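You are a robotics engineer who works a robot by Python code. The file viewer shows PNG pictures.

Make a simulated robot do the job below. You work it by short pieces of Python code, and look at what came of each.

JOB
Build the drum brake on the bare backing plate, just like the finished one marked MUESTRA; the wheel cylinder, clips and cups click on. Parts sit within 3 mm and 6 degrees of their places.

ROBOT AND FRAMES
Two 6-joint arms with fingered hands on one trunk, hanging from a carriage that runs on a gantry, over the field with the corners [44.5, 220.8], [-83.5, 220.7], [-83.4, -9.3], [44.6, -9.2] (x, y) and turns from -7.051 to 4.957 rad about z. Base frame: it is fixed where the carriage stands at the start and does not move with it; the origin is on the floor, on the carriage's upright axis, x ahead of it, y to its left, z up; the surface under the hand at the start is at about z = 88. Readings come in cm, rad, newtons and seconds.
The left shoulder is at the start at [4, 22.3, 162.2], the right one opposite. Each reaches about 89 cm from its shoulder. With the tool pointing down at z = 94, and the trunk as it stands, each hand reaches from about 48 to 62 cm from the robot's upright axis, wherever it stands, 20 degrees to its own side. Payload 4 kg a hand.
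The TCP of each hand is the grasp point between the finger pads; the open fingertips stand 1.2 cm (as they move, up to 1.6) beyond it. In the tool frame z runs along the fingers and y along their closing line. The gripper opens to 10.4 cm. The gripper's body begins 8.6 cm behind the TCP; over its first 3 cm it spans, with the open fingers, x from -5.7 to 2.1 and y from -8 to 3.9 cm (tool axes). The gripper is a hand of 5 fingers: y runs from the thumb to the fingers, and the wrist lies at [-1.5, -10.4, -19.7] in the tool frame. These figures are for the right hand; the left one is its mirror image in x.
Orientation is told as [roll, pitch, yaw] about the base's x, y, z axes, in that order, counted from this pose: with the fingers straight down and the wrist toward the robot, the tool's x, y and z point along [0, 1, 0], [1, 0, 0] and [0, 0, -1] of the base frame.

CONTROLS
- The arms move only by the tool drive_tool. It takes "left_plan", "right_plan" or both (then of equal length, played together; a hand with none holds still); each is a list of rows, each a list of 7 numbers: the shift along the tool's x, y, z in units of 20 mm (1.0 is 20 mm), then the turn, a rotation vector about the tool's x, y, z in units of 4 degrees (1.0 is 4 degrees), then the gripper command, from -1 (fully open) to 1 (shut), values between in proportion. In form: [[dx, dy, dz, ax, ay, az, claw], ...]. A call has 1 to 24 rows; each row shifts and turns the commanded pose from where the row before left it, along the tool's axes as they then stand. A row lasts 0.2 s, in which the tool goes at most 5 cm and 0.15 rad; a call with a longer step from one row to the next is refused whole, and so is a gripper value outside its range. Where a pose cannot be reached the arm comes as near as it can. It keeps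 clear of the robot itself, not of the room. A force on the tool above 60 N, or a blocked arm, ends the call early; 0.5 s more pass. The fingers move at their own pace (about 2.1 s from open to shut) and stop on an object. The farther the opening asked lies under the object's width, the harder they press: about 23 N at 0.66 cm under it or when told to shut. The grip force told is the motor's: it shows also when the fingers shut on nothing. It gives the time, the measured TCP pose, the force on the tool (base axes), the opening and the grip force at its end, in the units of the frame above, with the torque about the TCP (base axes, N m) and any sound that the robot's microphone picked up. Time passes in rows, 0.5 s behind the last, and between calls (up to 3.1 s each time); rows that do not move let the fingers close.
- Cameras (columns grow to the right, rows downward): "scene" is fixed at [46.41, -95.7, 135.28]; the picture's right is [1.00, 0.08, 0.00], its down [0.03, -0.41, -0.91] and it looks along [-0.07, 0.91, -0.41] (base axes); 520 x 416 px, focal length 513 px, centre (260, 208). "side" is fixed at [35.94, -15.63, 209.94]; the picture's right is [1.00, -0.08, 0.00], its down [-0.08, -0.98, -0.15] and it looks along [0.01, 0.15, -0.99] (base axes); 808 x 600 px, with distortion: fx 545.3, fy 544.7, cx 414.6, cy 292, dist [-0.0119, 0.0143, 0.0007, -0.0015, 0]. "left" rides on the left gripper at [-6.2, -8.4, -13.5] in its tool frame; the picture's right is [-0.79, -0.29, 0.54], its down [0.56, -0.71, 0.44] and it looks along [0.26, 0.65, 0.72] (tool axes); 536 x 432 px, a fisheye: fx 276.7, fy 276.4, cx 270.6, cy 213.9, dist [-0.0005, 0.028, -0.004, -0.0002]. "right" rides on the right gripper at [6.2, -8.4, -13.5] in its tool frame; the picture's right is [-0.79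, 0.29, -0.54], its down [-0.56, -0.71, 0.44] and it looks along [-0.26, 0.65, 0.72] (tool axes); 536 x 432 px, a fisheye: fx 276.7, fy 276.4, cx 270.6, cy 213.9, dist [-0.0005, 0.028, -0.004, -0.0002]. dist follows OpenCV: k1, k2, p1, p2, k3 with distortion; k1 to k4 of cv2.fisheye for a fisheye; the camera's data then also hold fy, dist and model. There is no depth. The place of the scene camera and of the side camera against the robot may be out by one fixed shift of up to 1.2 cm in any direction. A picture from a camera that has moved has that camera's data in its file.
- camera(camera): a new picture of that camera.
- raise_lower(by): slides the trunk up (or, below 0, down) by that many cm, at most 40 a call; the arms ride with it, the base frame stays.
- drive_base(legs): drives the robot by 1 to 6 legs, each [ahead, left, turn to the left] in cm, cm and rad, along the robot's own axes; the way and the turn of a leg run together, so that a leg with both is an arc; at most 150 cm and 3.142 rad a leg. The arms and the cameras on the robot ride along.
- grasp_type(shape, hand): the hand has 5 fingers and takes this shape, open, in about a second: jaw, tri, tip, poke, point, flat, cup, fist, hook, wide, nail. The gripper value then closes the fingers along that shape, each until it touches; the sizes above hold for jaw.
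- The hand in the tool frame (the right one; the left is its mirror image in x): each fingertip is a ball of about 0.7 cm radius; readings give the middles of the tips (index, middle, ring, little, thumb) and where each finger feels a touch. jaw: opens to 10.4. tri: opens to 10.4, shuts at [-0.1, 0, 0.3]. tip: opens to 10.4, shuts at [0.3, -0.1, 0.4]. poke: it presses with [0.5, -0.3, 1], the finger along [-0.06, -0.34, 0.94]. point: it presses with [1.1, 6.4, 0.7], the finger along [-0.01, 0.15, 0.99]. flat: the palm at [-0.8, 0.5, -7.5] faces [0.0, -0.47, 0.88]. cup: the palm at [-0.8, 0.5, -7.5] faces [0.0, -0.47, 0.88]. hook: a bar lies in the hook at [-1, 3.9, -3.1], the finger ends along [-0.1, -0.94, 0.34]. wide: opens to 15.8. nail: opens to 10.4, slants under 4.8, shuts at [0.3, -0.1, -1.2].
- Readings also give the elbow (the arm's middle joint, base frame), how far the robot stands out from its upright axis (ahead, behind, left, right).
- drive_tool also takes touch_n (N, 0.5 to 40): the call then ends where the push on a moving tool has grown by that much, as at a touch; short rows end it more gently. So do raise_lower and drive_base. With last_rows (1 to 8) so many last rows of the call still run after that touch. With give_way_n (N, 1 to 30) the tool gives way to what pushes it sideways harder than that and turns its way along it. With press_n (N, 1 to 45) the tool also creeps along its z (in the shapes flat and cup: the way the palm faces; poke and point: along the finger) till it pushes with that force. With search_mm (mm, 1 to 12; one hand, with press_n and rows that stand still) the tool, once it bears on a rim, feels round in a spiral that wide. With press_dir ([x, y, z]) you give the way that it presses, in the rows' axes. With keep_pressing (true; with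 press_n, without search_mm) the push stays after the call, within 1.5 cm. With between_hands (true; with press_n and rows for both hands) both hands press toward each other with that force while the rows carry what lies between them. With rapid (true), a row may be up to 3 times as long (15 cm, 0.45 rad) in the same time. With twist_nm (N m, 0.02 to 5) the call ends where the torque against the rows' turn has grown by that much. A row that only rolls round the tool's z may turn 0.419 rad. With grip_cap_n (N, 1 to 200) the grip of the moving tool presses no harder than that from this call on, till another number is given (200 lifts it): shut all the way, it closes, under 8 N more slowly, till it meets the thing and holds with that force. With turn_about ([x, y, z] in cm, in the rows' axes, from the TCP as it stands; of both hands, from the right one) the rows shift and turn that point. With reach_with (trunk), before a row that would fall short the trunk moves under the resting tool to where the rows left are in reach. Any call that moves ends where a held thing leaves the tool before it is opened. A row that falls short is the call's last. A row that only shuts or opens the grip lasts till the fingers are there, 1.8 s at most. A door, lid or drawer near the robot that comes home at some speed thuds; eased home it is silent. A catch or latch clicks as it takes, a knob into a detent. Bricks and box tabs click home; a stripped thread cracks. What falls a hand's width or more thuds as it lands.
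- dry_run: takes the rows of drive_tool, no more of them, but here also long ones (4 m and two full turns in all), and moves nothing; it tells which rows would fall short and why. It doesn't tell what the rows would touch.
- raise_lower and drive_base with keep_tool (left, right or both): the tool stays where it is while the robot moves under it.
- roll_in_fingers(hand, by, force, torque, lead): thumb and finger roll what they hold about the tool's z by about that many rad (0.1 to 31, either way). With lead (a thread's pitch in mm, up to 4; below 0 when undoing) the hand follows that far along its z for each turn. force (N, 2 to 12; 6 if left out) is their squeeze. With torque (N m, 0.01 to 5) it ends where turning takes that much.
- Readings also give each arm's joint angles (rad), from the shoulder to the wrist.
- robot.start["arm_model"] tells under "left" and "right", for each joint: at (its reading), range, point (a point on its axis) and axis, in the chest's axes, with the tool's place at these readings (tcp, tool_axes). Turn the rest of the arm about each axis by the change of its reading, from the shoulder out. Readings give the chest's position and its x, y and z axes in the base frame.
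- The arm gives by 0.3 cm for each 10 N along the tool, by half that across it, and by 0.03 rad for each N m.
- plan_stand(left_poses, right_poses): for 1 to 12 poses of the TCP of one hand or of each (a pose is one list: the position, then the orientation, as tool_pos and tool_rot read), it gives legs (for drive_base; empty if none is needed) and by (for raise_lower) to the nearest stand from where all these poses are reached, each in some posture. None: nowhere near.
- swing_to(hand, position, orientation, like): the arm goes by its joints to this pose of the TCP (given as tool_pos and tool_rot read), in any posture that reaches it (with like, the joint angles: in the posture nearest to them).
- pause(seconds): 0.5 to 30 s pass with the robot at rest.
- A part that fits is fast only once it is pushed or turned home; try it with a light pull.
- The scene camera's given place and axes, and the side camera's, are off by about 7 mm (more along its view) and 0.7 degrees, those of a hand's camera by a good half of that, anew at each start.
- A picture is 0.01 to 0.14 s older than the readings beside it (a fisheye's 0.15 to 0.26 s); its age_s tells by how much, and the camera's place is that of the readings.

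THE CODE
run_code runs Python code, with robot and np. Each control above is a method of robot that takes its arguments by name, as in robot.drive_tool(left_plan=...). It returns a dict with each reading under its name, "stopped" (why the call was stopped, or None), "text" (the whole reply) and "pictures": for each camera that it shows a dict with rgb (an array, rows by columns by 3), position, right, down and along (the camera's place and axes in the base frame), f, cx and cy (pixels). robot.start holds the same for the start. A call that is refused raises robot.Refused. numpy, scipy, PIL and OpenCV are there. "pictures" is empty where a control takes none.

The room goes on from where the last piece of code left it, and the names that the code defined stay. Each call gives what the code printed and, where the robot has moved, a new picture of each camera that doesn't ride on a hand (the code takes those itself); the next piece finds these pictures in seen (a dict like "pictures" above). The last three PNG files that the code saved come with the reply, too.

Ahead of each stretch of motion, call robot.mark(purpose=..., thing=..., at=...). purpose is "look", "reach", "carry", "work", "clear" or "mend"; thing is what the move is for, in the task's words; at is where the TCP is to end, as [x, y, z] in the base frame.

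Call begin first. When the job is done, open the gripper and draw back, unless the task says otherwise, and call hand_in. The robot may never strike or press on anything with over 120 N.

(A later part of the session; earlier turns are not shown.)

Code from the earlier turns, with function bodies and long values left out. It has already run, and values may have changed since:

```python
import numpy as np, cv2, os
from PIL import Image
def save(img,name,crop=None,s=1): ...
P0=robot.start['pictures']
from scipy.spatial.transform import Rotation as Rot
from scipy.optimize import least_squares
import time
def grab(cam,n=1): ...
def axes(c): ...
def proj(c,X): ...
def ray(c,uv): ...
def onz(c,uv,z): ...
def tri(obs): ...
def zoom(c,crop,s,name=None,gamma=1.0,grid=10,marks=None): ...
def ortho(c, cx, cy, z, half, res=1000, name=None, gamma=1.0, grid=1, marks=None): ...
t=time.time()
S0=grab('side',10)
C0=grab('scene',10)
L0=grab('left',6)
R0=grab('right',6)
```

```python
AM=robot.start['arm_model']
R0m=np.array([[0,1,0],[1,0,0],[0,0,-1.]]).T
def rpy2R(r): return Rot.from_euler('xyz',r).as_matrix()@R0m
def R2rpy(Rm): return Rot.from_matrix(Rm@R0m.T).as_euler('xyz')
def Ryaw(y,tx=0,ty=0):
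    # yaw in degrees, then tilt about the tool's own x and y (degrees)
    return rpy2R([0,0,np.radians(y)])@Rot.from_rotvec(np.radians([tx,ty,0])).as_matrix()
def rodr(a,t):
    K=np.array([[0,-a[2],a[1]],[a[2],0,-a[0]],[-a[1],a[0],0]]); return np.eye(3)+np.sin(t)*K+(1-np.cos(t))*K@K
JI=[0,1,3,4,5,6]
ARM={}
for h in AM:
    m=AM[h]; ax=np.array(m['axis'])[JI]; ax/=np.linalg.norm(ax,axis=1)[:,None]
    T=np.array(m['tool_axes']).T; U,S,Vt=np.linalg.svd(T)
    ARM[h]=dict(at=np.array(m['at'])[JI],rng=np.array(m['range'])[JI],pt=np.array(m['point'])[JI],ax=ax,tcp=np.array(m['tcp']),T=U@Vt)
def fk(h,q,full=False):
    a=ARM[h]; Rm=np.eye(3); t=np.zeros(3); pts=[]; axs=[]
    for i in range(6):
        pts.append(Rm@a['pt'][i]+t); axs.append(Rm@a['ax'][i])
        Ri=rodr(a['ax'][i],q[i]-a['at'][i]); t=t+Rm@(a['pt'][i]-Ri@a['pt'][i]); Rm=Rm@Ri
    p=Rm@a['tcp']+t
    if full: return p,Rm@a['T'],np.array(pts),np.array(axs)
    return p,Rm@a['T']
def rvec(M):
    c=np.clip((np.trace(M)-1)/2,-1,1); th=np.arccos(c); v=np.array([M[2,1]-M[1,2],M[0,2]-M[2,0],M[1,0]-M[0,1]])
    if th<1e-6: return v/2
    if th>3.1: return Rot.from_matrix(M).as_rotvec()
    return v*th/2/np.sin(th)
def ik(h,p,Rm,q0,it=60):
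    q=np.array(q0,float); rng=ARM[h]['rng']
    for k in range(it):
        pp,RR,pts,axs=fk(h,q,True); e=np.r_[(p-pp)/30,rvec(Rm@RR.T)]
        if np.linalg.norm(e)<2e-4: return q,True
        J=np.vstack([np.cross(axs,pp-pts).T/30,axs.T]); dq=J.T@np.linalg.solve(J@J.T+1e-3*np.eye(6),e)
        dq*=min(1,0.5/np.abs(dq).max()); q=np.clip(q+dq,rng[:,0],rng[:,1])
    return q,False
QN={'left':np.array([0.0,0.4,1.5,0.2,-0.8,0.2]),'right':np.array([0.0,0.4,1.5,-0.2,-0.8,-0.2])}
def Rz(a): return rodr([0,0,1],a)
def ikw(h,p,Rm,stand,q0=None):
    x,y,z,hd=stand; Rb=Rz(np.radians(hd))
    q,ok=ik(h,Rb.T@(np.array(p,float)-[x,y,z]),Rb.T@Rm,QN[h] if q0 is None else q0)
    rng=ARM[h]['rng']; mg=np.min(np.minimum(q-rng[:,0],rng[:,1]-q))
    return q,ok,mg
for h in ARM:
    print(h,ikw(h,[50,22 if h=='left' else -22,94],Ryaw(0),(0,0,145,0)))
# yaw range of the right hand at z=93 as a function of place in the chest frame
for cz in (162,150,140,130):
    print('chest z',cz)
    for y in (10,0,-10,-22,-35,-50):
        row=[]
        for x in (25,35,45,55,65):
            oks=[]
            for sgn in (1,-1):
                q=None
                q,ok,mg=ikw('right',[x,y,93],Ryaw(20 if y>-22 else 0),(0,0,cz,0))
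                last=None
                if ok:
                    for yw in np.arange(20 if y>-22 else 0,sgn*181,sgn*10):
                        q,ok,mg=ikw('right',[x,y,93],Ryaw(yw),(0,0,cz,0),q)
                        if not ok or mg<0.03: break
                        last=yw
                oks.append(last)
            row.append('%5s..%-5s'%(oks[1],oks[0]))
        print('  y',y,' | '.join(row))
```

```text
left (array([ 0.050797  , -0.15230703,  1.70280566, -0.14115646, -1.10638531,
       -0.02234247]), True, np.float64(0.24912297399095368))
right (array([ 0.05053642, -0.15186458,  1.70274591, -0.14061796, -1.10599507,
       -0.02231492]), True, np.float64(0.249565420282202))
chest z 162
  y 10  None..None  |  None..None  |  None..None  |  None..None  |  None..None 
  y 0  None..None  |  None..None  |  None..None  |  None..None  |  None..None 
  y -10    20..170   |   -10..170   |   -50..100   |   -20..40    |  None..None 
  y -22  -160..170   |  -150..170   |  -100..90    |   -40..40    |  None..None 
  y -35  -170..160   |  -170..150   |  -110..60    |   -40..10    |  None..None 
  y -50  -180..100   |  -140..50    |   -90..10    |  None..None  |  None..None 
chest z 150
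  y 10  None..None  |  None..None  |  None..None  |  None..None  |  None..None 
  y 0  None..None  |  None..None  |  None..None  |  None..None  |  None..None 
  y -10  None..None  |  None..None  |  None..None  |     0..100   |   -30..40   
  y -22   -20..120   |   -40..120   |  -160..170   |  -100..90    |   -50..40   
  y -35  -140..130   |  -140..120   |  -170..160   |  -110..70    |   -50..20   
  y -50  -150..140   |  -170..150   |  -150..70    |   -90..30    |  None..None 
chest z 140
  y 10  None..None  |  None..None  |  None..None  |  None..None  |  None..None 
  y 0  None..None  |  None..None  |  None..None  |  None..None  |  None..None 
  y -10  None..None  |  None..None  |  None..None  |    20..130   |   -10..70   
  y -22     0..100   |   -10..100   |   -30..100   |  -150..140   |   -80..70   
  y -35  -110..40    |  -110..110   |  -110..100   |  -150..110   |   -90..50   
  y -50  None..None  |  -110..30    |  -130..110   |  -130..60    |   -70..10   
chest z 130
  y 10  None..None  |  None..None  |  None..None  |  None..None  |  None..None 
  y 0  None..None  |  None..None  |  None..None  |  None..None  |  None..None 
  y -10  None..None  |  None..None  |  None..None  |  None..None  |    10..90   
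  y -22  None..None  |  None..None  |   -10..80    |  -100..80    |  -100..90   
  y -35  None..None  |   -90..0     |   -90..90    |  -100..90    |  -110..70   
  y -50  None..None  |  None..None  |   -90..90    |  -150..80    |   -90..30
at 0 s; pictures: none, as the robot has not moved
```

```python
from scipy.spatial.transform import Slerp
ST=dict(robot.start); GR={'left':-1.0,'right':-1.0}
LOG=[]
def upd(r,show=None):
    for k,v in r.items():
        if k!='pictures': ST[k]=v
    LOG.append({k:v for k,v in r.items() if k!='pictures'})
    if r.get('stopped'): print('STOPPED:',r['stopped'])
    if show: rep(show)
    return r
def rep(h):
    print(h,'t',ST['time_s'],'pos',ST[h+'_tool_pos'],'rpy',np.round(np.degrees(ST[h+'_tool_rot']),1),'F',ST[h+'_wrist_force'],'gap',ST[h+'_finger_gap'],'grip',ST[h+'_grasp_force'],'q',np.round(ST[h+'_joint angles'],2))
def pose(h): return np.array(ST[h+'_tool_pos'],float),rpy2R(ST[h+'_tool_rot'])
def gcmd(gap): return float(np.clip(1-2*gap/10.4,-1,1))
def path(p0,Ra,wps,v=3.6,w=0.12,n=None,blend=3.0,ease=True):
    Ps=[np.array(p0,float)]+[np.array(a[0],float) for a in wps]; Rs=[Ra]
    for a in wps: Rs.append(Rs[-1] if a[1] is None else a[1])
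    sl=Slerp(np.arange(len(Rs)),Rot.from_matrix(Rs)); m=len(wps); u=np.linspace(0,m,200*m+1)
    Ps=np.array(Ps); P=np.stack([np.interp(u,np.arange(m+1),Ps[:,i]) for i in range(3)],1)
    for k in range(1,m):
        la=np.linalg.norm(Ps[k]-Ps[k-1]); lb=np.linalg.norm(Ps[k+1]-Ps[k])
        if min(la,lb)<1e-3: continue
        fa=min(0.45,blend/la); fb=min(0.45,blend/lb); A=Ps[k]+(Ps[k-1]-Ps[k])*fa; B=Ps[k]+(Ps[k+1]-Ps[k])*fb
        s=(u>=k-fa)&(u<=k+fb); t=np.where(u[s]<k,(u[s]-k+fa)/fa/2,0.5+(u[s]-k)/fb/2)[:,None]
        P[s]=(1-t)**2*A+2*t*(1-t)*Ps[k]+t*t*B
    RR=sl(u); c=np.maximum(np.linalg.norm(np.diff(P,axis=0),axis=1)/v,(RR[:-1].inv()*RR[1:]).magnitude()/w)+1e-9
    c=np.r_[0,np.cumsum(c)]
    if n is None: n=max(1,int(np.ceil(c[-1]+(1.6 if ease else 0))))
    wt=np.ones(n)
    if ease and n>=3: wt[0]=0.5; wt[-1]=0.35
    if ease and n>=6: wt[1]=0.9; wt[-2]=0.7
    s=np.cumsum(wt)/wt.sum()*c[-1]; uu=np.clip(np.interp(s,c,u),0,m); uu[-1]=m
    return [(np.array([np.interp(x,u,P[:,i]) for i in range(3)]),sl(x).as_matrix()) for x in uu]
def torows(p,Rm,poses,g):
    rows=[]; g=np.broadcast_to(g,len(poses))
    for (q,Q),gg in zip(poses,g):
        rows.append([float(x) for x in np.r_[Rm.T@(q-p)/2,np.degrees(rvec(Rm.T@Q))/4,gg]]); p,Rm=q,Q
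    return rows
def mk(h,wps,g=None,**kw):
    p,Rm=pose(h); return torows(p,Rm,path(p,Rm,wps,**kw),GR[h] if g is None else g)
def run(plans,show=True,**kw):
    n=max(len(v) for v in plans.values())
    plans={h:v+[[0,0,0,0,0,0,v[-1][6]]]*(n-len(v)) for h,v in plans.items()}
    for i in range(0,n,24):
        r=upd(robot.drive_tool(**{h+'_plan':v[i:i+24] for h,v in plans.items()},**kw))
        if r.get('stopped'): break
    for h,v in plans.items():
        GR[h]=v[-1][6]
        if show: rep(h)
    return r
def go(h,wps,g=None,v=3.6,w=0.12,n=None,blend=3.0,ease=True,show=True,**kw):
    return run({h:mk(h,wps,g,v=v,w=w,n=n,blend=blend,ease=ease)},show=show,**kw)
PICS={}
def snap(cam,name,n=4):
    p=grab(cam,n); 
    if cam in('left','right'):
        p['tp'],p['tR']=pose(cam); p['tips']=np.array(ST[cam+'_fingertips']); p['gap']=ST[cam+'_finger_gap']
    PICS[name]=p; return p
for c,nm in ((L0,'L0'),(R0,'R0')):
    c['tp'],c['tR']=pose(c['name']); c['tips']=np.array(ST[c['name']+'_fingertips']); PICS[nm]=c
    print(c['tR'].T@(c['position']-c['tp']), axes(c)@c['tR'])
PICS['S0']=S0; PICS['C0']=C0
CAMT={c['name']:(c['tR'].T@(c['position']-c['tp']),axes(c)@c['tR']) for c in (L0,R0)}
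def vcam(h,p,Rm):
    c=dict(PICS['L0' if h=='left' else 'R0']); t,A=CAMT[h]; c['position']=np.array(p)+Rm@t; c['right'],c['down'],c['along']=A@Rm.T; return c
pts=np.array([[53,44,93],[63.5,44,96],[42,44,94],[53,54,96],[53,34,96]])
for p,Rm in [((46,50,106),Ryaw(0)),((54,52,103),Ryaw(0)),((52,45,104),Ryaw(40)),((50,50,104),Ryaw(0,-20))]:
    c=vcam('left',p,Rm); print(p,np.round(c['position'],1),np.round(proj(c,pts)).tolist(),ikw('left',p,Rm,(0,0,162.1,0)))
print(robot.dry_run(right_plan=mk('right',[((44,-18,112),Ryaw(0))]))['text'])
print(robot.dry_run(left_plan=mk('left',[((46,50,106),Ryaw(0))]))['text'])
```

```text
[ -6.11827694  -8.27388586 -13.57      ] [[-0.78975483 -0.28783732  0.54169825]
 [ 0.55687615 -0.70674745  0.43634503]
 [ 0.25724747  0.64626443  0.71844695]]
[  6.1281504   -8.28334934 -13.59959545] [[-0.78907622  0.28888517 -0.54212921]
 [-0.55855037 -0.70474832  0.43743718]
 [-0.25569553  0.64797774  0.71745706]]
(46, 50, 106) [ 37.7  43.9 119.6] [[362.0, 222.0], [313.0, 151.0], [414.0, 307.0], [274.0, 262.0], [432.0, 154.0]] (array([-0.02897597,  0.5809962 ,  1.42588742,  0.65673291, -0.77779038,
       -0.11307779]), True, np.float64(0.9824262044992964))
(54, 52, 103) [ 45.7  45.9 116.6] [[414.0, 262.0], [348.0, 166.0], [483.0, 378.0], [303.0, 316.0], [506.0, 178.0]] (array([ 0.38425959,  0.4682432 ,  0.86686333,  0.72709166, -0.71499278,
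       -0.46157544]), True, np.float64(0.8319533316758033))
(52, 45, 104) [ 49.6  35.  117.6] [[348.0, 294.0], [359.0, 179.0], [311.0, 408.0], [248.0, 270.0], [459.0, 303.0]] (array([ 0.1960474 ,  0.23575434,  1.16866025, -0.22640719, -0.87555887,
        0.81322133]), True, np.float64(0.6371843394872176))
(50, 50, 104) [ 37.6  43.9 113.9] [[397.0, 278.0], [347.0, 200.0], [454.0, 384.0], [288.0, 317.0], [479.0, 193.0]] (array([-0.01105481,  0.53152195,  1.26012965,  0.98166536, -0.33221057,
       -0.49461001]), True, np.float64(0.9329519504269386))
right hand would fall short: row 1, 2, 3, 4, 5, 6, 7, 8 (row 1: joint 4 at its end (1 is at the shoulder); short by 1.6 cm and 0.0 rad; no clear posture reaches the last pose from here; it does with the tool turned by [0.192, 0.192, 0.0] rad about the base axes; with reach_with the robot looks for a place from which the rows are in reach)
right fingertips at the last pose, as now bent (base frame): [[49.9, -16.9, 111.7], [50.0, -19.0, 111.6], [50.0, -21.1, 112.0], [49.6, -23.5, 113.8], [38.2, -18.0, 111.8]]
every row is in reach
left fingertips at the last pose, as now bent (base frame): [[51.8, 49.0, 105.7], [51.9, 51.1, 105.6], [51.9, 53.2, 106.0], [51.4, 55.6, 107.8], [40.1, 50.1, 105.8]]
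at 0 s; pictures: scene, side
```

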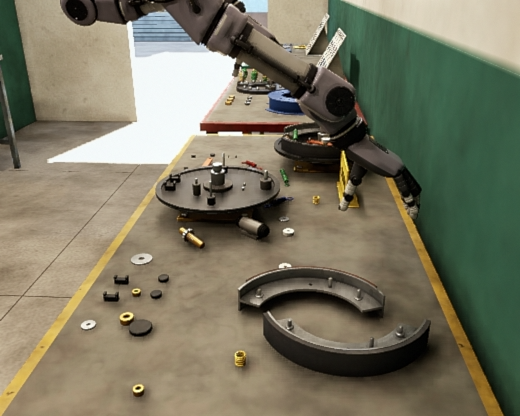

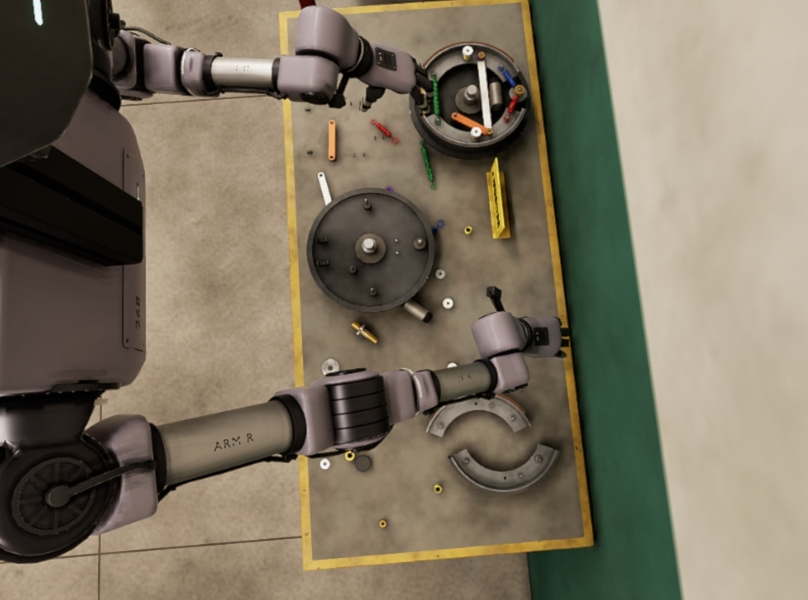

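```python
robot.mark(purpose='look',thing='finished brake marked MUESTRA',at=[51,52,105])
go('left',[((51,52,105),Ryaw(0,-18))])
c=snap('left','L1',8); S1=snap('side','S1',8)
zoom(c,(0,0,536,432),2,'a.png',0.8,grid=50)
zoom(c,(300,150,536,410),4.4,'b.png',0.65)
zoom(S1,(300,20,440,200),6,'c.png',0.7)
```

```text
left t 2.3 pos [50.89, 52.12, 104.97] rpy [  0.1 -18.2   0. ] F [0.3, -0.1, 1.0] gap 10.37 grip 0.0 q [ 0.04  0.57  0.    1.22  1.02 -0.39 -0.51]
at 2 s; pictures: scene, side, a.png, b.png, c.png
```

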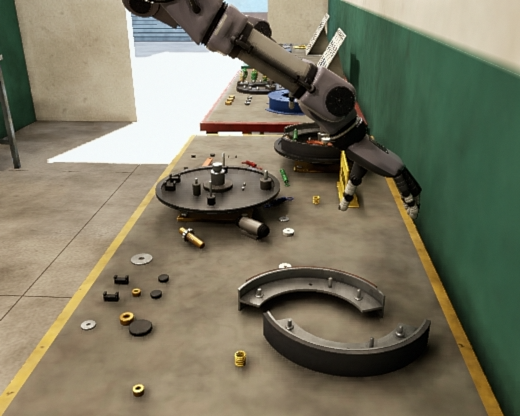

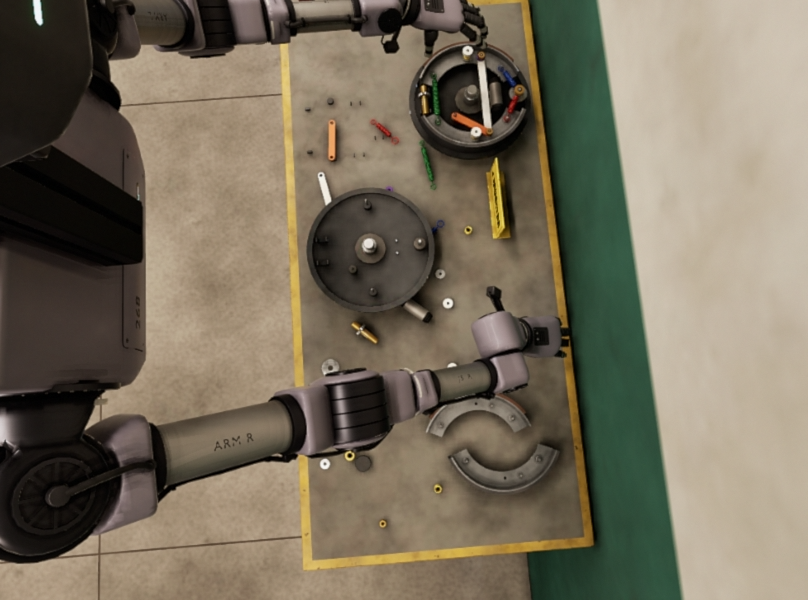

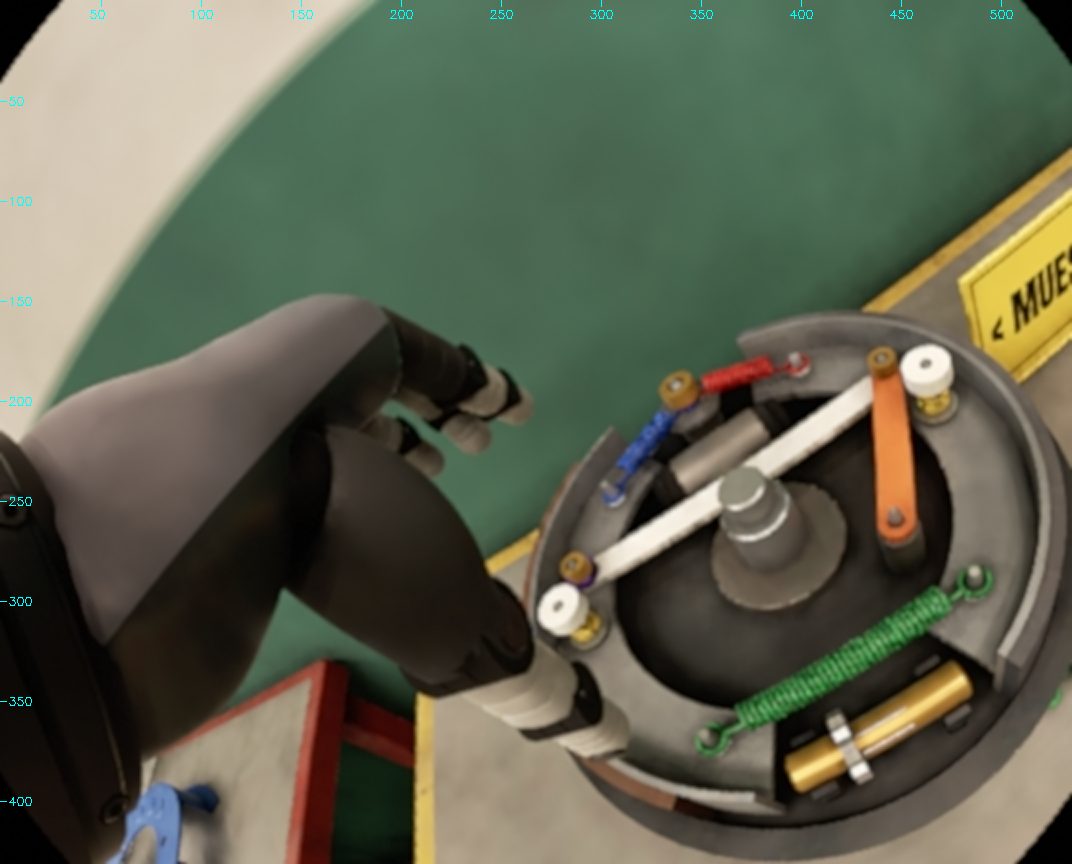

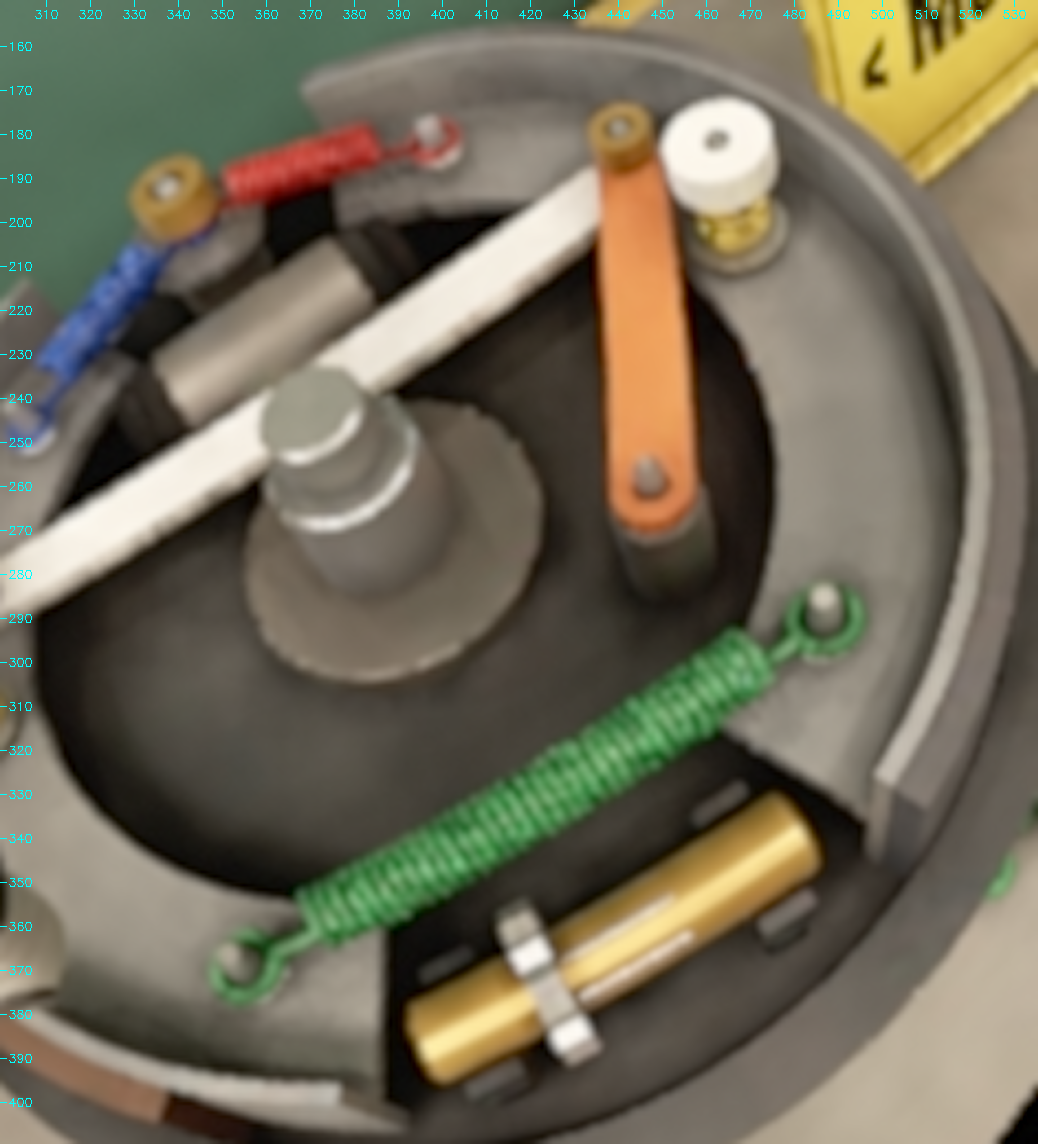

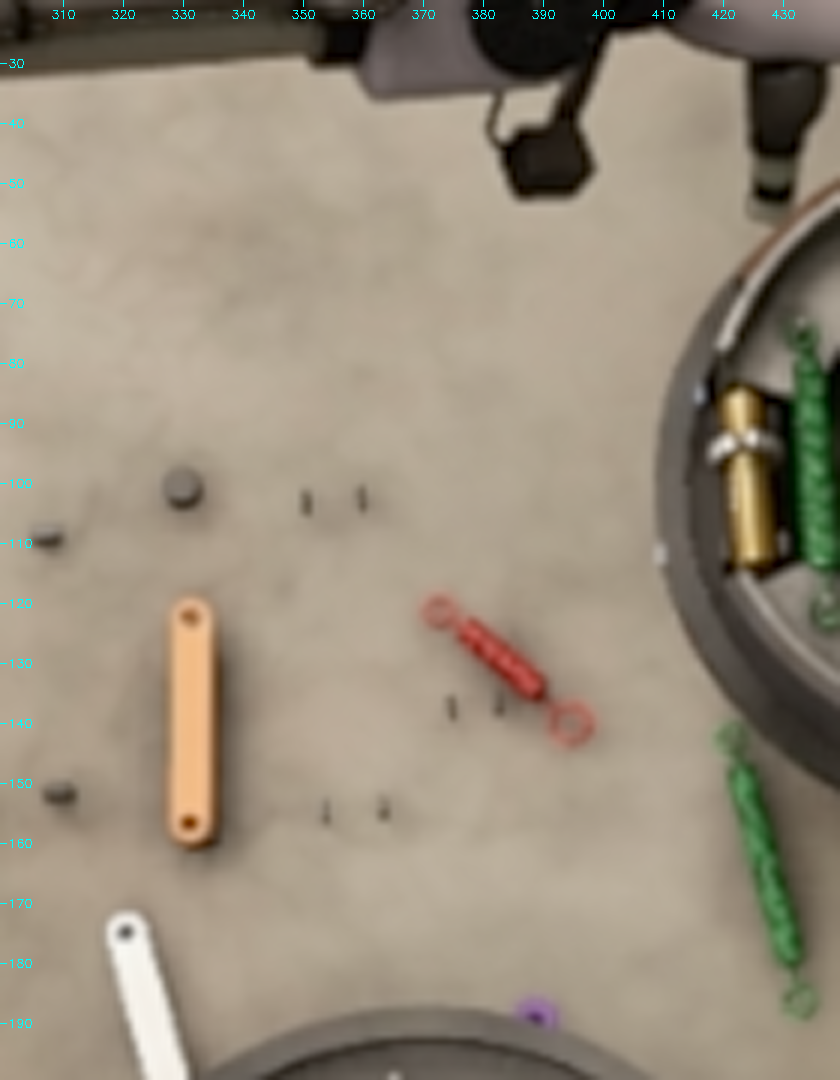

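```python
c=snap('left','L1',16)
zoom(c,(295,165,415,265),9,'a.png',0.65)
zoom(c,(260,265,320,335),14,'b.png',0.65)
zoom(S1,(485,55,535,130),14,'c.png',0.7)
for n,a,b in [('cupR',(475.5,131),(462.5,181)),('cupL',(467,50),(279.5,303)),('anchor',(519,88.5),(337.5,192.5)),('spindle',(471.5,88.7),(370,243)),('clipR',(489,130.5),(440.5,178.5)),('clipL',(480.7,54),(287,282))]:
    print(n,tri([(S1,a),(c,b)]))
```

```text
cupR (array([53.91002912, 36.5777496 , 98.03645811]), [array([ 2.1, -2.2]), array([7. , 2.2])])
cupL (array([53.25541239, 55.02272337, 99.27961831]), [array([ 0. , -1.5]), array([ 3.5, -0.3])])
anchor (array([64.35346213, 46.13909132, 97.46929501]), [array([ 0.7, -2.2]), array([4.2, 0.2])])
spindle (array([53.64063934, 46.06853111, 98.98964329]), [array([ 1.1, -2.2]), array([6.3, 1.1])])
clipR (array([57.05245796, 37.07140818, 96.79118605]), [array([ 1.9, -2.3]), array([6.2, 1.7])])
clipL (array([56.46062767, 54.69472913, 97.84322829]), [array([ 0.1, -1.3]), array([ 2.9, -0.2])])
at 2 s; pictures: a.png, b.png, c.png
```

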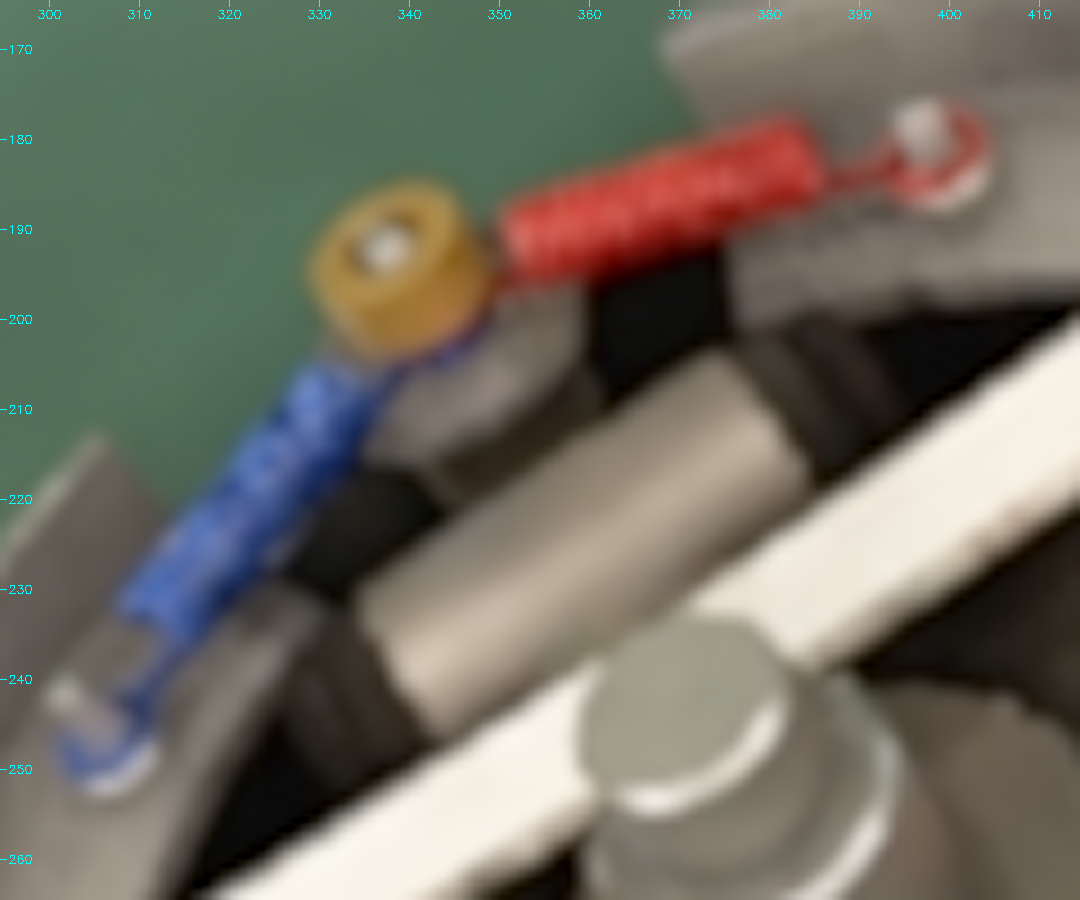

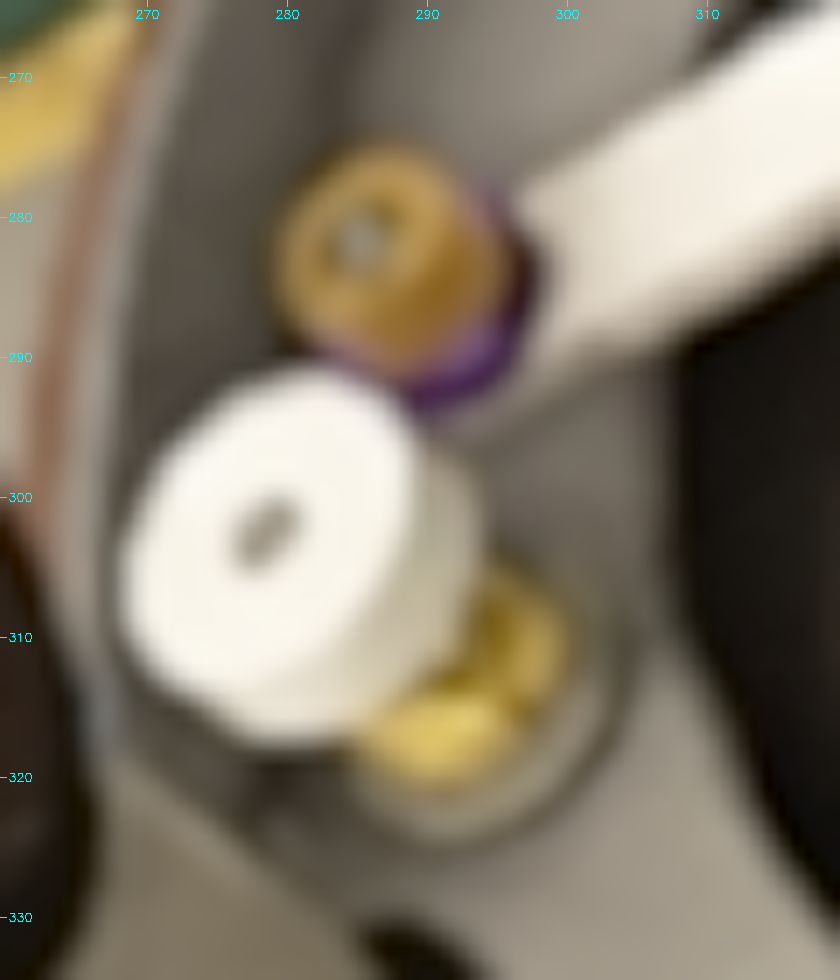

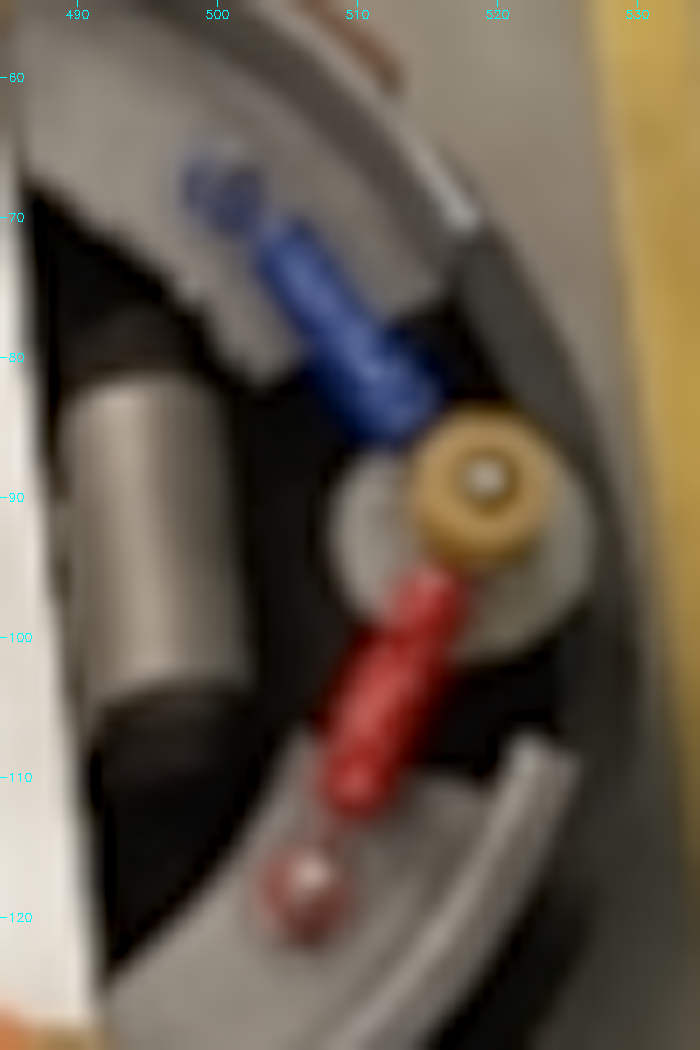

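```python
OBS={}  # point name -> {pic: uv}
def ob(pic,**kw):
    for k,v in kw.items(): OBS.setdefault(k,{})[pic]=np.array(v,float)
CAL={k:np.zeros(6) for k in('side','scene','left','right')}
def corr(c,d=None,e=None):
    # apply the mount correction (in the camera's own axes) and an optional per-picture error
    if d is None: d=CAL[c['name']]
    if e is not None: d=d+e
    A=axes(c); o=dict(c); o['position']=c['position']+A.T@d[:3]
    o['right'],o['down'],o['along']=Rot.from_rotvec(d[3:]).as_matrix().T@A
    return o
def K(name): return corr(PICS[name])
ob('S0',spindle=(368.7,243),anchor=(419.2,240.4),pinL=(365.2,198.9),pinR=(371.3,288.5),dowL=(395.7,239.8),dowR=(396.6,252.1),post=(352.5,268),cupA=(447.6,302.8),washA=(439.6,273.2),clipA=(382.3,523.3),blueBig=(439.6,223.3),purple=(388.6,188.6),
   s_cupR=(475.5,131),s_cupL=(467,50),s_anchor=(519.1,88.6),s_spindle=(471.5,88.7),s_clipR=(489,130.5),s_clipL=(480.7,54),s_post=(454.5,114.5),s_grR=(437.4,119.5),redBig=(394.3,140),redSm=(372.6,121.2),grA=(432.8,186),grB=(421.2,142.5),levA=(331,156.5),strA=(320.2,174.8),
   dk_hole=(504.6,477.5),rd_hole=(475.6,403),yelB=(437.2,488.2))
ob('C0',spindle=(216.8,163.9),anchor=(265.5,170),pinL=(223.3,152.5),pinR=(209.8,180.7),dowL=(244,182.8),dowR=(242.5,186.7),post=(195.7,177.7),cupA=(288,229.8),washA=(283.5,218),clipA=(138,388),blueBig=(289.5,198),rd_hole=(310.3,284),yelB=(240,353.2))
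ob('L0',cupA=(511.2,149.5),anchor=(486.8,187.3),pinL=(480.9,311.3),dowL=(500.8,237),dowR=(516.2,224),blueBig=(428.8,216.8),purple=(420.2,311.2),s_cupR=(288,211.2),s_spindle=(236.3,244),s_clipR=(282.8,201.5),s_post=(274.5,254.6),s_grR=(288.3,273.3),redBig=(340,340.5),redSm=(322.5,382),grA=(385,254.3),grB=(329.5,300.3),levA=(404.7,425),strA=(439.7,429))
ob('L1',s_cupR=(462.5,181),s_cupL=(278.5,302.6),s_anchor=(337.5,191.8),s_spindle=(370,243.5),s_clipR=(440.2,178.5),s_clipL=(285.2,281.6),s_post=(446.6,255),s_grR=(486.7,284.8))
ob('R0',cupA=(38.3,420.3))
PTS={}; ZPRI={}
def ba(verbose=True,sig=0.4):
    names=[k for k in OBS if len(OBS[k])>=2]; pics=sorted({p for k in names for p in OBS[k]})
    hp=[p for p in pics if PICS[p]['name'] in('left','right')]; cams=list(CAL)
    X0=np.array([PTS[k] if k in PTS else tri([(K(p),uv) for p,uv in OBS[k].items()])[0] for k in names])
    idx={p:[i for i,k in enumerate(names) if p in OBS[k]] for p in pics}; UV={p:np.array([OBS[names[i]][p] for i in idx[p]]) for p in pics}
    def un(x): return {c:x[6*i:6*i+6] for i,c in enumerate(cams)},{p:x[24+6*i:30+6*i] for i,p in enumerate(hp)},x[24+6*len(hp):].reshape(-1,3)
    def f(x):
        D,E,X=un(x); r=[]
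        for p in pics: r.append(((proj(corr(PICS[p],D[PICS[p]['name']],E.get(p)),X[idx[p]])-UV[p])/sig).ravel())
        for c in cams: r.append(D[c]/(np.r_[[1.0]*3,[0.012]*3] if c in('side','scene') else np.r_[[0.3]*3,[0.006]*3]))
        for p in hp: r.append(E[p]/np.r_[[0.04]*3,[0.001]*3])
        r.append(np.array([(X[names.index(k)][2]-z)/s for k,(z,s) in ZPRI.items() if k in names]))
        return np.concatenate(r)
    x0=np.r_[np.concatenate([CAL[c] for c in cams]),np.zeros(6*len(hp)),X0.ravel()]
    s=least_squares(f,x0,loss='soft_l1',f_scale=2,x_scale='jac'); D,E,X=un(s.x)
    for c in cams: CAL[c]=D[c].copy()
    for k,x in zip(names,X): PTS[k]=x.copy()
    cov=np.linalg.inv(s.jac.T@s.jac); sd=np.sqrt(np.diag(cov)); sD,sE,sX=un(sd)
    if verbose:
        for c in cams: print(c,np.round(D[c][:3],2),np.round(np.degrees(D[c][3:]),2),'+-',np.round(sD[c][:3],2))
        for p in hp: print(p,np.round(E[p][:3],2),np.round(np.degrees(E[p][3:]),2))
        for i,k in enumerate(names):
            print('%-10s'%k,np.round(X[i],2),np.round(sX[i],2),{p:round(float(np.linalg.norm(proj(corr(PICS[p],None,E.get(p)),X[i])[0]-uv)),1) for p,uv in OBS[k].items()})
ba()
qr=np.array(ST['right_joint angles'])[JI]
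for tgt,yw in [((52,-8,110),20),((50,-5,110),30),((50,-8,112),40),((48,-12,112),40)]:
    q=qr.copy(); out=[]
    for p,Rm in path(*pose('right'),[(tgt,Ryaw(yw))]):
        q,ok,mg=ikw('right',p,Rm,(0,0,162.1,0),q); out.append(ok)
    print(tgt,yw,out,np.round(q,2))
```

```text
side [ 1.03  0.26 -1.02] [-0.02  0.14 -0.31] +- [0.59 0.65 0.43]
scene [1.11 0.13 0.02] [0.49 0.25 0.37] +- [0.58 0.71 0.58]
left [0.2  0.15 0.01] [-0.01  0.53 -0.09] +- [0.25 0.28 0.21]
right [-0.06 -0.16  0.11] [0.08 0.03 0.08] +- [0.27 0.28 0.26]
L0 [0.01 0.02 0.  ] [-0.01  0.02  0.01]
L1 [-0.   -0.02 -0.  ] [ 0.01 -0.01 -0.01]
R0 [-0. -0.  0.] [0. 0. 0.]
spindle    [29.61 12.58 97.81] [0.27 0.27 0.36] {'S0': 0.2, 'C0': 0.2}
anchor     [40.51 12.67 96.59] [0.25 0.24 0.34] {'S0': 0.3, 'C0': 0.1, 'L0': 0.2}
pinL       [29.51 22.53 97.34] [0.25 0.25 0.37] {'S0': 0.2, 'C0': 0.4, 'L0': 0.1}
pinR       [29.58  2.8  97.48] [0.28 0.27 0.35] {'S0': 0.0, 'C0': 0.0}
dowL       [35.41 14.12 92.85] [0.26 0.25 0.35] {'S0': 0.2, 'C0': 0.2, 'L0': 0.1}
dowR       [35.4  11.31 92.96] [0.26 0.25 0.35] {'S0': 0.1, 'C0': 0.0, 'L0': 0.1}
post       [25.69  7.74 96.22] [0.28 0.27 0.36] {'S0': 0.3, 'C0': 0.3}
cupA       [46.01 -0.14 88.1 ] [0.27 0.26 0.36] {'S0': 0.3, 'C0': 0.2, 'L0': 0.2, 'R0': 0.0}
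washA      [44.84  6.86 87.55] [0.27 0.27 0.38] {'S0': 0.0, 'C0': 0.0}
clipA      [ 28.16 -46.65  88.1 ] [0.41 0.37 0.47] {'S0': 0.0, 'C0': 0.0}
blueBig    [45.89 18.81 87.36] [0.26 0.25 0.38] {'S0': 0.4, 'C0': 0.1, 'L0': 0.2}
purple     [34.44 27.81 88.06] [0.27 0.27 0.46] {'S0': 0.3, 'L0': 0.2}
s_cupR     [54.69 36.36 97.48] [0.24 0.25 0.3 ] {'S0': 0.2, 'L0': 0.2, 'L1': 0.1}
s_cupL     [54.64 55.96 97.59] [0.29 0.3  0.32] {'S0': 0.2, 'L1': 0.1}
s_anchor   [65.66 46.17 96.57] [0.28 0.27 0.31] {'S0': 0.3, 'L1': 0.2}
s_spindle  [54.79 46.22 97.79] [0.27 0.26 0.3 ] {'S0': 0.4, 'L0': 0.7, 'L1': 0.2}
s_clipR    [58.01 36.85 96.12] [0.25 0.25 0.31] {'S0': 0.2, 'L0': 0.5, 'L1': 0.2}
s_clipL    [57.86 55.47 96.35] [0.29 0.3  0.32] {'S0': 0.0, 'L1': 0.0}
s_post     [50.73 41.49 95.86] [0.25 0.26 0.31] {'S0': 0.6, 'L0': 0.7, 'L1': 0.5}
s_grR      [46.7  40.57 95.79] [0.24 0.26 0.31] {'S0': 0.3, 'L0': 0.3, 'L1': 0.1}
redBig     [36.65 40.16 87.24] [0.27 0.33 0.6 ] {'S0': 0.2, 'L0': 0.1}
redSm      [31.79 44.81 88.3 ] [0.27 0.5  0.98] {'S0': 0.3, 'L0': 0.2}
grA        [44.92 27.93 87.39] [0.27 0.26 0.42] {'S0': 0.2, 'L0': 0.1}
grB        [43.06 38.91 87.74] [0.27 0.3  0.48] {'S0': 0.2, 'L0': 0.1}
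levA       [21.57 36.17 89.49] [0.3  0.34 0.67] {'S0': 0.1, 'L0': 0.1}
strA       [18.58 32.61 87.55] [0.31 0.31 0.57] {'S0': 0.0, 'L0': 0.0}
rd_hole    [ 50.21 -22.89  89.51] [0.31 0.31 0.41] {'S0': 0.0, 'C0': 0.0}
yelB       [ 40.45 -40.18  88.97] [0.36 0.35 0.45] {'S0': 0.1, 'C0': 0.1}
(52, -8, 110) 20 [False, False, False, False, False, False] [ 0.09 -0.06  1.6   2.86  0.97 -3.  ]
(50, -5, 110) 30 [False, False, False, False, False, False, False] [ 0.03 -0.08  1.63  2.86  0.93 -3.  ]
(50, -8, 112) 40 [False, False, False, False, False, False, False, False] [-0.01  0.11  1.77  2.86  0.92 -3.  ]
(48, -12, 112) 40 [False, False, False, False, False, False, False, False] [-0.09  0.28  1.9   2.86  0.91 -3.  ]
at 2 s; pictures: none, as the robot has not moved
```

```python
for tgt,yw in [((45,-22,104),30),((42,-25,105),50),((45,-20,108),0),((50,-20,108),0)]:
    q1,ok,mg=ikw('right',tgt,Ryaw(yw),(0,0,162.1,0)); print(tgt,yw,ok,np.round(q1,2))
    for s in np.linspace(0,1,9):
        p,Rm=fk('right',qr+(q1-qr)*s); p=p+[0,0,162.1]; tips=p+np.array(ST['right_fingertips'])@Rm.T
        print('   ',np.round(p,1),'maxx',tips[:,0].max().round(1),'minz',tips[:,2].min().round(1),np.round(np.degrees(R2rpy(Rm))))
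ortho(K('S1'),33,12,88,22,1100,'a.png',0.7,grid=2)
ortho(K('C0'),40,10,87.8,12,900,'b.png',0.7,grid=2)
```

```text
(45, -22, 104) 30 True [-0.04  0.01  1.65  0.36 -1.06 -0.61]
    [61.8 -8.2 98. ] maxx 67.6 minz 97.7 [-0. -0.  0.]
    [ 65.2 -10.6  99.6] maxx 71.0 minz 97.8 [ -1. -16.  -1.]
    [ 66.9 -11.3 102. ] maxx 72.3 minz 99.0 [ -0. -29.   3.]
    [ 66.5 -10.9 104.3] maxx 71.7 minz 100.5 [  0. -38.  11.]
    [ 64.1 -10.3 105.4] maxx 69.4 minz 101.4 [ -0. -41.  22.]
    [ 60.2 -10.5 105.2] maxx 65.9 minz 101.5 [ -0. -37.  31.]
    [ 55.4 -12.5 104.2] maxx 62.0 minz 101.3 [  1. -28.  37.]
    [ 50.3 -16.4 103.5] maxx 57.5 minz 101.8 [  2. -14.  36.]
    [ 45. -22. 104.] maxx 52.5 minz 103.7 [ 0. -0. 30.]
(42, -25, 105) 50 True [-0.06  0.19  1.71  0.69 -1.23 -0.91]
    [61.8 -8.2 98. ] maxx 67.6 minz 97.7 [-0. -0.  0.]
    [ 65.8 -12.   99.9] maxx 71.5 minz 98.1 [ -2. -17.  -0.]
    [ 67.7 -14.  102.9] maxx 73.0 minz 99.7 [ -2. -31.   4.]
    [ 67.2 -14.4 105.7] maxx 72.2 minz 101.6 [ -3. -41.  14.]
    [ 64.5 -14.1 107.1] maxx 69.4 minz 102.9 [ -6. -44.  28.]
    [ 59.9 -14.3 107.1] maxx 65.3 minz 103.1 [ -8. -40.  41.]
    [ 54.3 -16.  105.9] maxx 60.6 minz 102.7 [ -6. -31.  49.]
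    [ 48.1 -19.7 104.8] maxx 55.3 minz 103.0 [ -2. -17.  52.]
    [ 42. -25. 105.] maxx 49.8 minz 104.7 [-0.  0. 50.]
(45, -20, 108) 0 True [-0.1  -0.22  1.75 -0.19 -1.   -0.05]
    [61.8 -8.2 98. ] maxx 67.6 minz 97.7 [-0. -0.  0.]
    [64.9 -8.6 99.6] maxx 70.6 minz 97.8 [ -0. -16.  -1.]
    [ 66.3  -7.5 102.2] maxx 71.7 minz 99.2 [  3. -29.   3.]
    [ 65.5  -5.7 104.6] maxx 70.8 minz 100.8 [  6. -37.   9.]
    [ 62.8  -4.5 105.8] maxx 68.3 minz 101.9 [  8. -38.  17.]
    [ 59.   -4.9 105.7] maxx 65.0 minz 102.4 [  9. -33.  23.]
    [ 54.6  -7.8 105.3] maxx 61.2 minz 102.9 [  9. -22.  23.]
    [ 50.  -13.1 105.7] maxx 56.6 minz 104.6 [  7. -10.  16.]
    [ 45. -20. 108.] maxx 50.9 minz 107.7 [0. 0. 0.]
(50, -20, 108) 0 True [ 0.05 -0.19  1.6  -0.19 -1.   -0.01]
    [61.8 -8.2 98. ] maxx 67.6 minz 97.7 [-0. -0.  0.]
    [65.3 -8.9 99.9] maxx 71.1 minz 98.1 [ -0. -16.  -1.]
    [ 67.2  -8.  102.7] maxx 72.6 minz 99.6 [  3. -29.   2.]
    [ 67.   -6.3 105.1] maxx 72.3 minz 101.4 [  6. -37.   9.]
    [ 64.9  -5.1 106.3] maxx 70.4 minz 102.5 [  8. -38.  17.]
    [ 61.6  -5.5 106.2] maxx 67.7 minz 102.9 [  9. -32.  22.]
    [ 57.9  -8.3 105.7] maxx 64.6 minz 103.4 [  9. -21.  23.]
    [ 54.1 -13.4 106. ] maxx 60.7 minz 104.9 [ 7. -9. 16.]
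    [ 50. -20. 108.] maxx 55.9 minz 107.7 [ 0. -0.  0.]
at 2 s; pictures: a.png, b.png
```

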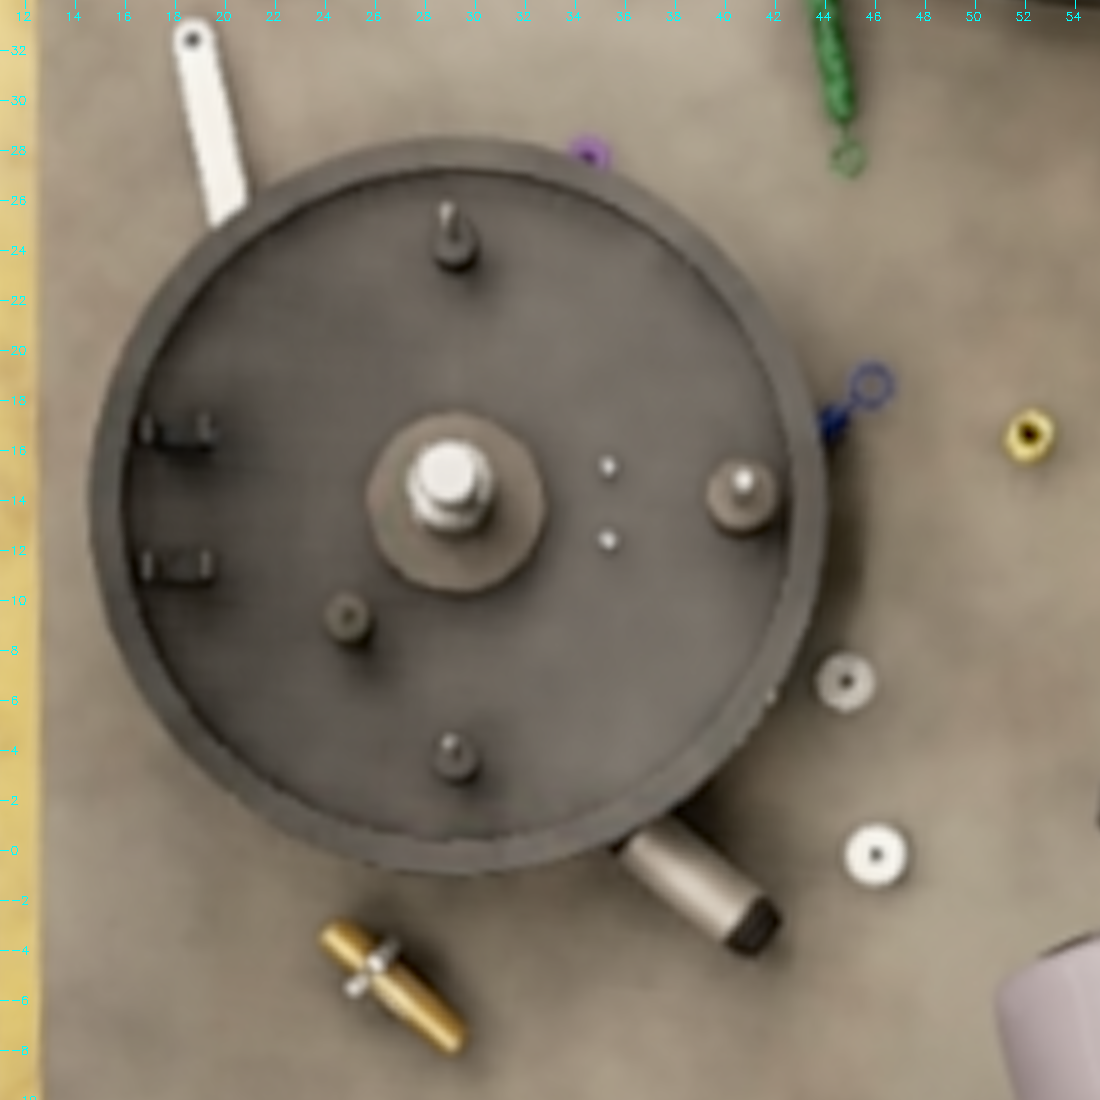

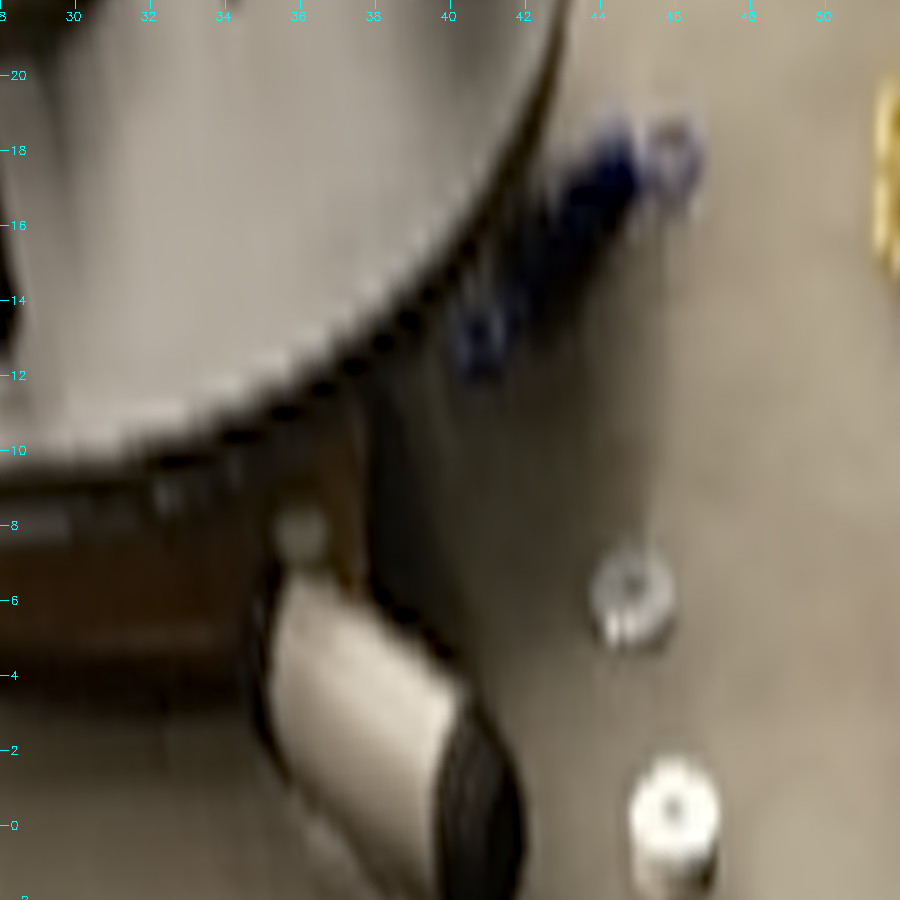

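```python
robot.mark(purpose='reach',thing='wheel cylinder',at=[34,-22,108])
r=upd(robot.drive_base(legs=[[-11,0,0]])); print(r['text'])
c=snap('left','L2',10); d=snap('right','R1',6)
zoom(c,(280,130,480,330),5,'a.png',0.65)
zoom(d,(0,0,536,432),2,'b.png',0.8,grid=50)
```

```text
time_s: 3.7
left_tool_pos: [39.88, 52.14, 105.02]
left_tool_rot: [0.001, -0.316, 0.0]
left_wrist_force: [-0.5, -0.6, 0.6]
left_ft_torque: [-0.03, -0.03, 0.02]
left_finger_gap: 10.37
left_grasp_force: 0.0
left_shape: jaw
left_fingertips: [[-1.03, 5.78, 0.28], [0.97, 5.92, 0.46], [3.16, 5.84, 0.04], [5.49, 5.51, -1.84], [-0.06, -5.86, 0.19]]
left_joint angles: [0.04, 0.569, 0.0, 1.218, 1.014, -0.393, -0.506]
left_elbow: [-3.1, 40.8, 133.4]
right_tool_pos: [50.75, -8.25, 98.07]
right_tool_rot: [-0.001, 0.002, -0.001]
right_wrist_force: [-0.6, 0.1, -0.1]
right_ft_torque: [-0.01, 0.0, 0.01]
right_finger_gap: 10.37
right_grasp_force: 0.0
right_shape: jaw
right_fingertips: [[1.11, 5.75, 0.29], [-0.97, 5.88, 0.35], [-3.05, 5.88, 0.02], [-5.47, 5.55, -1.79], [0.04, -5.97, 0.18]]
right_joint angles: [0.696, -0.101, 0.0, 0.307, 2.859, 0.372, -2.873]
right_elbow: [17.39, -18.67, 137.59]
trunk travel left (down, up): [-79.5, 0.5]
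robot x, y, heading: [-11.03, -0.09, -0.002]
stands out: [69.3, 9.4, 58.3, 28.4]
chest position: [-11.1, -0.04, 162.09]
chest axes: [[1.0, 0.0, -0.0001], [0.0, 1.0, 0.0], [0.0001, 0.0, 1.0]]
at 4 s; pictures: scene, side, a.png, b.png
```

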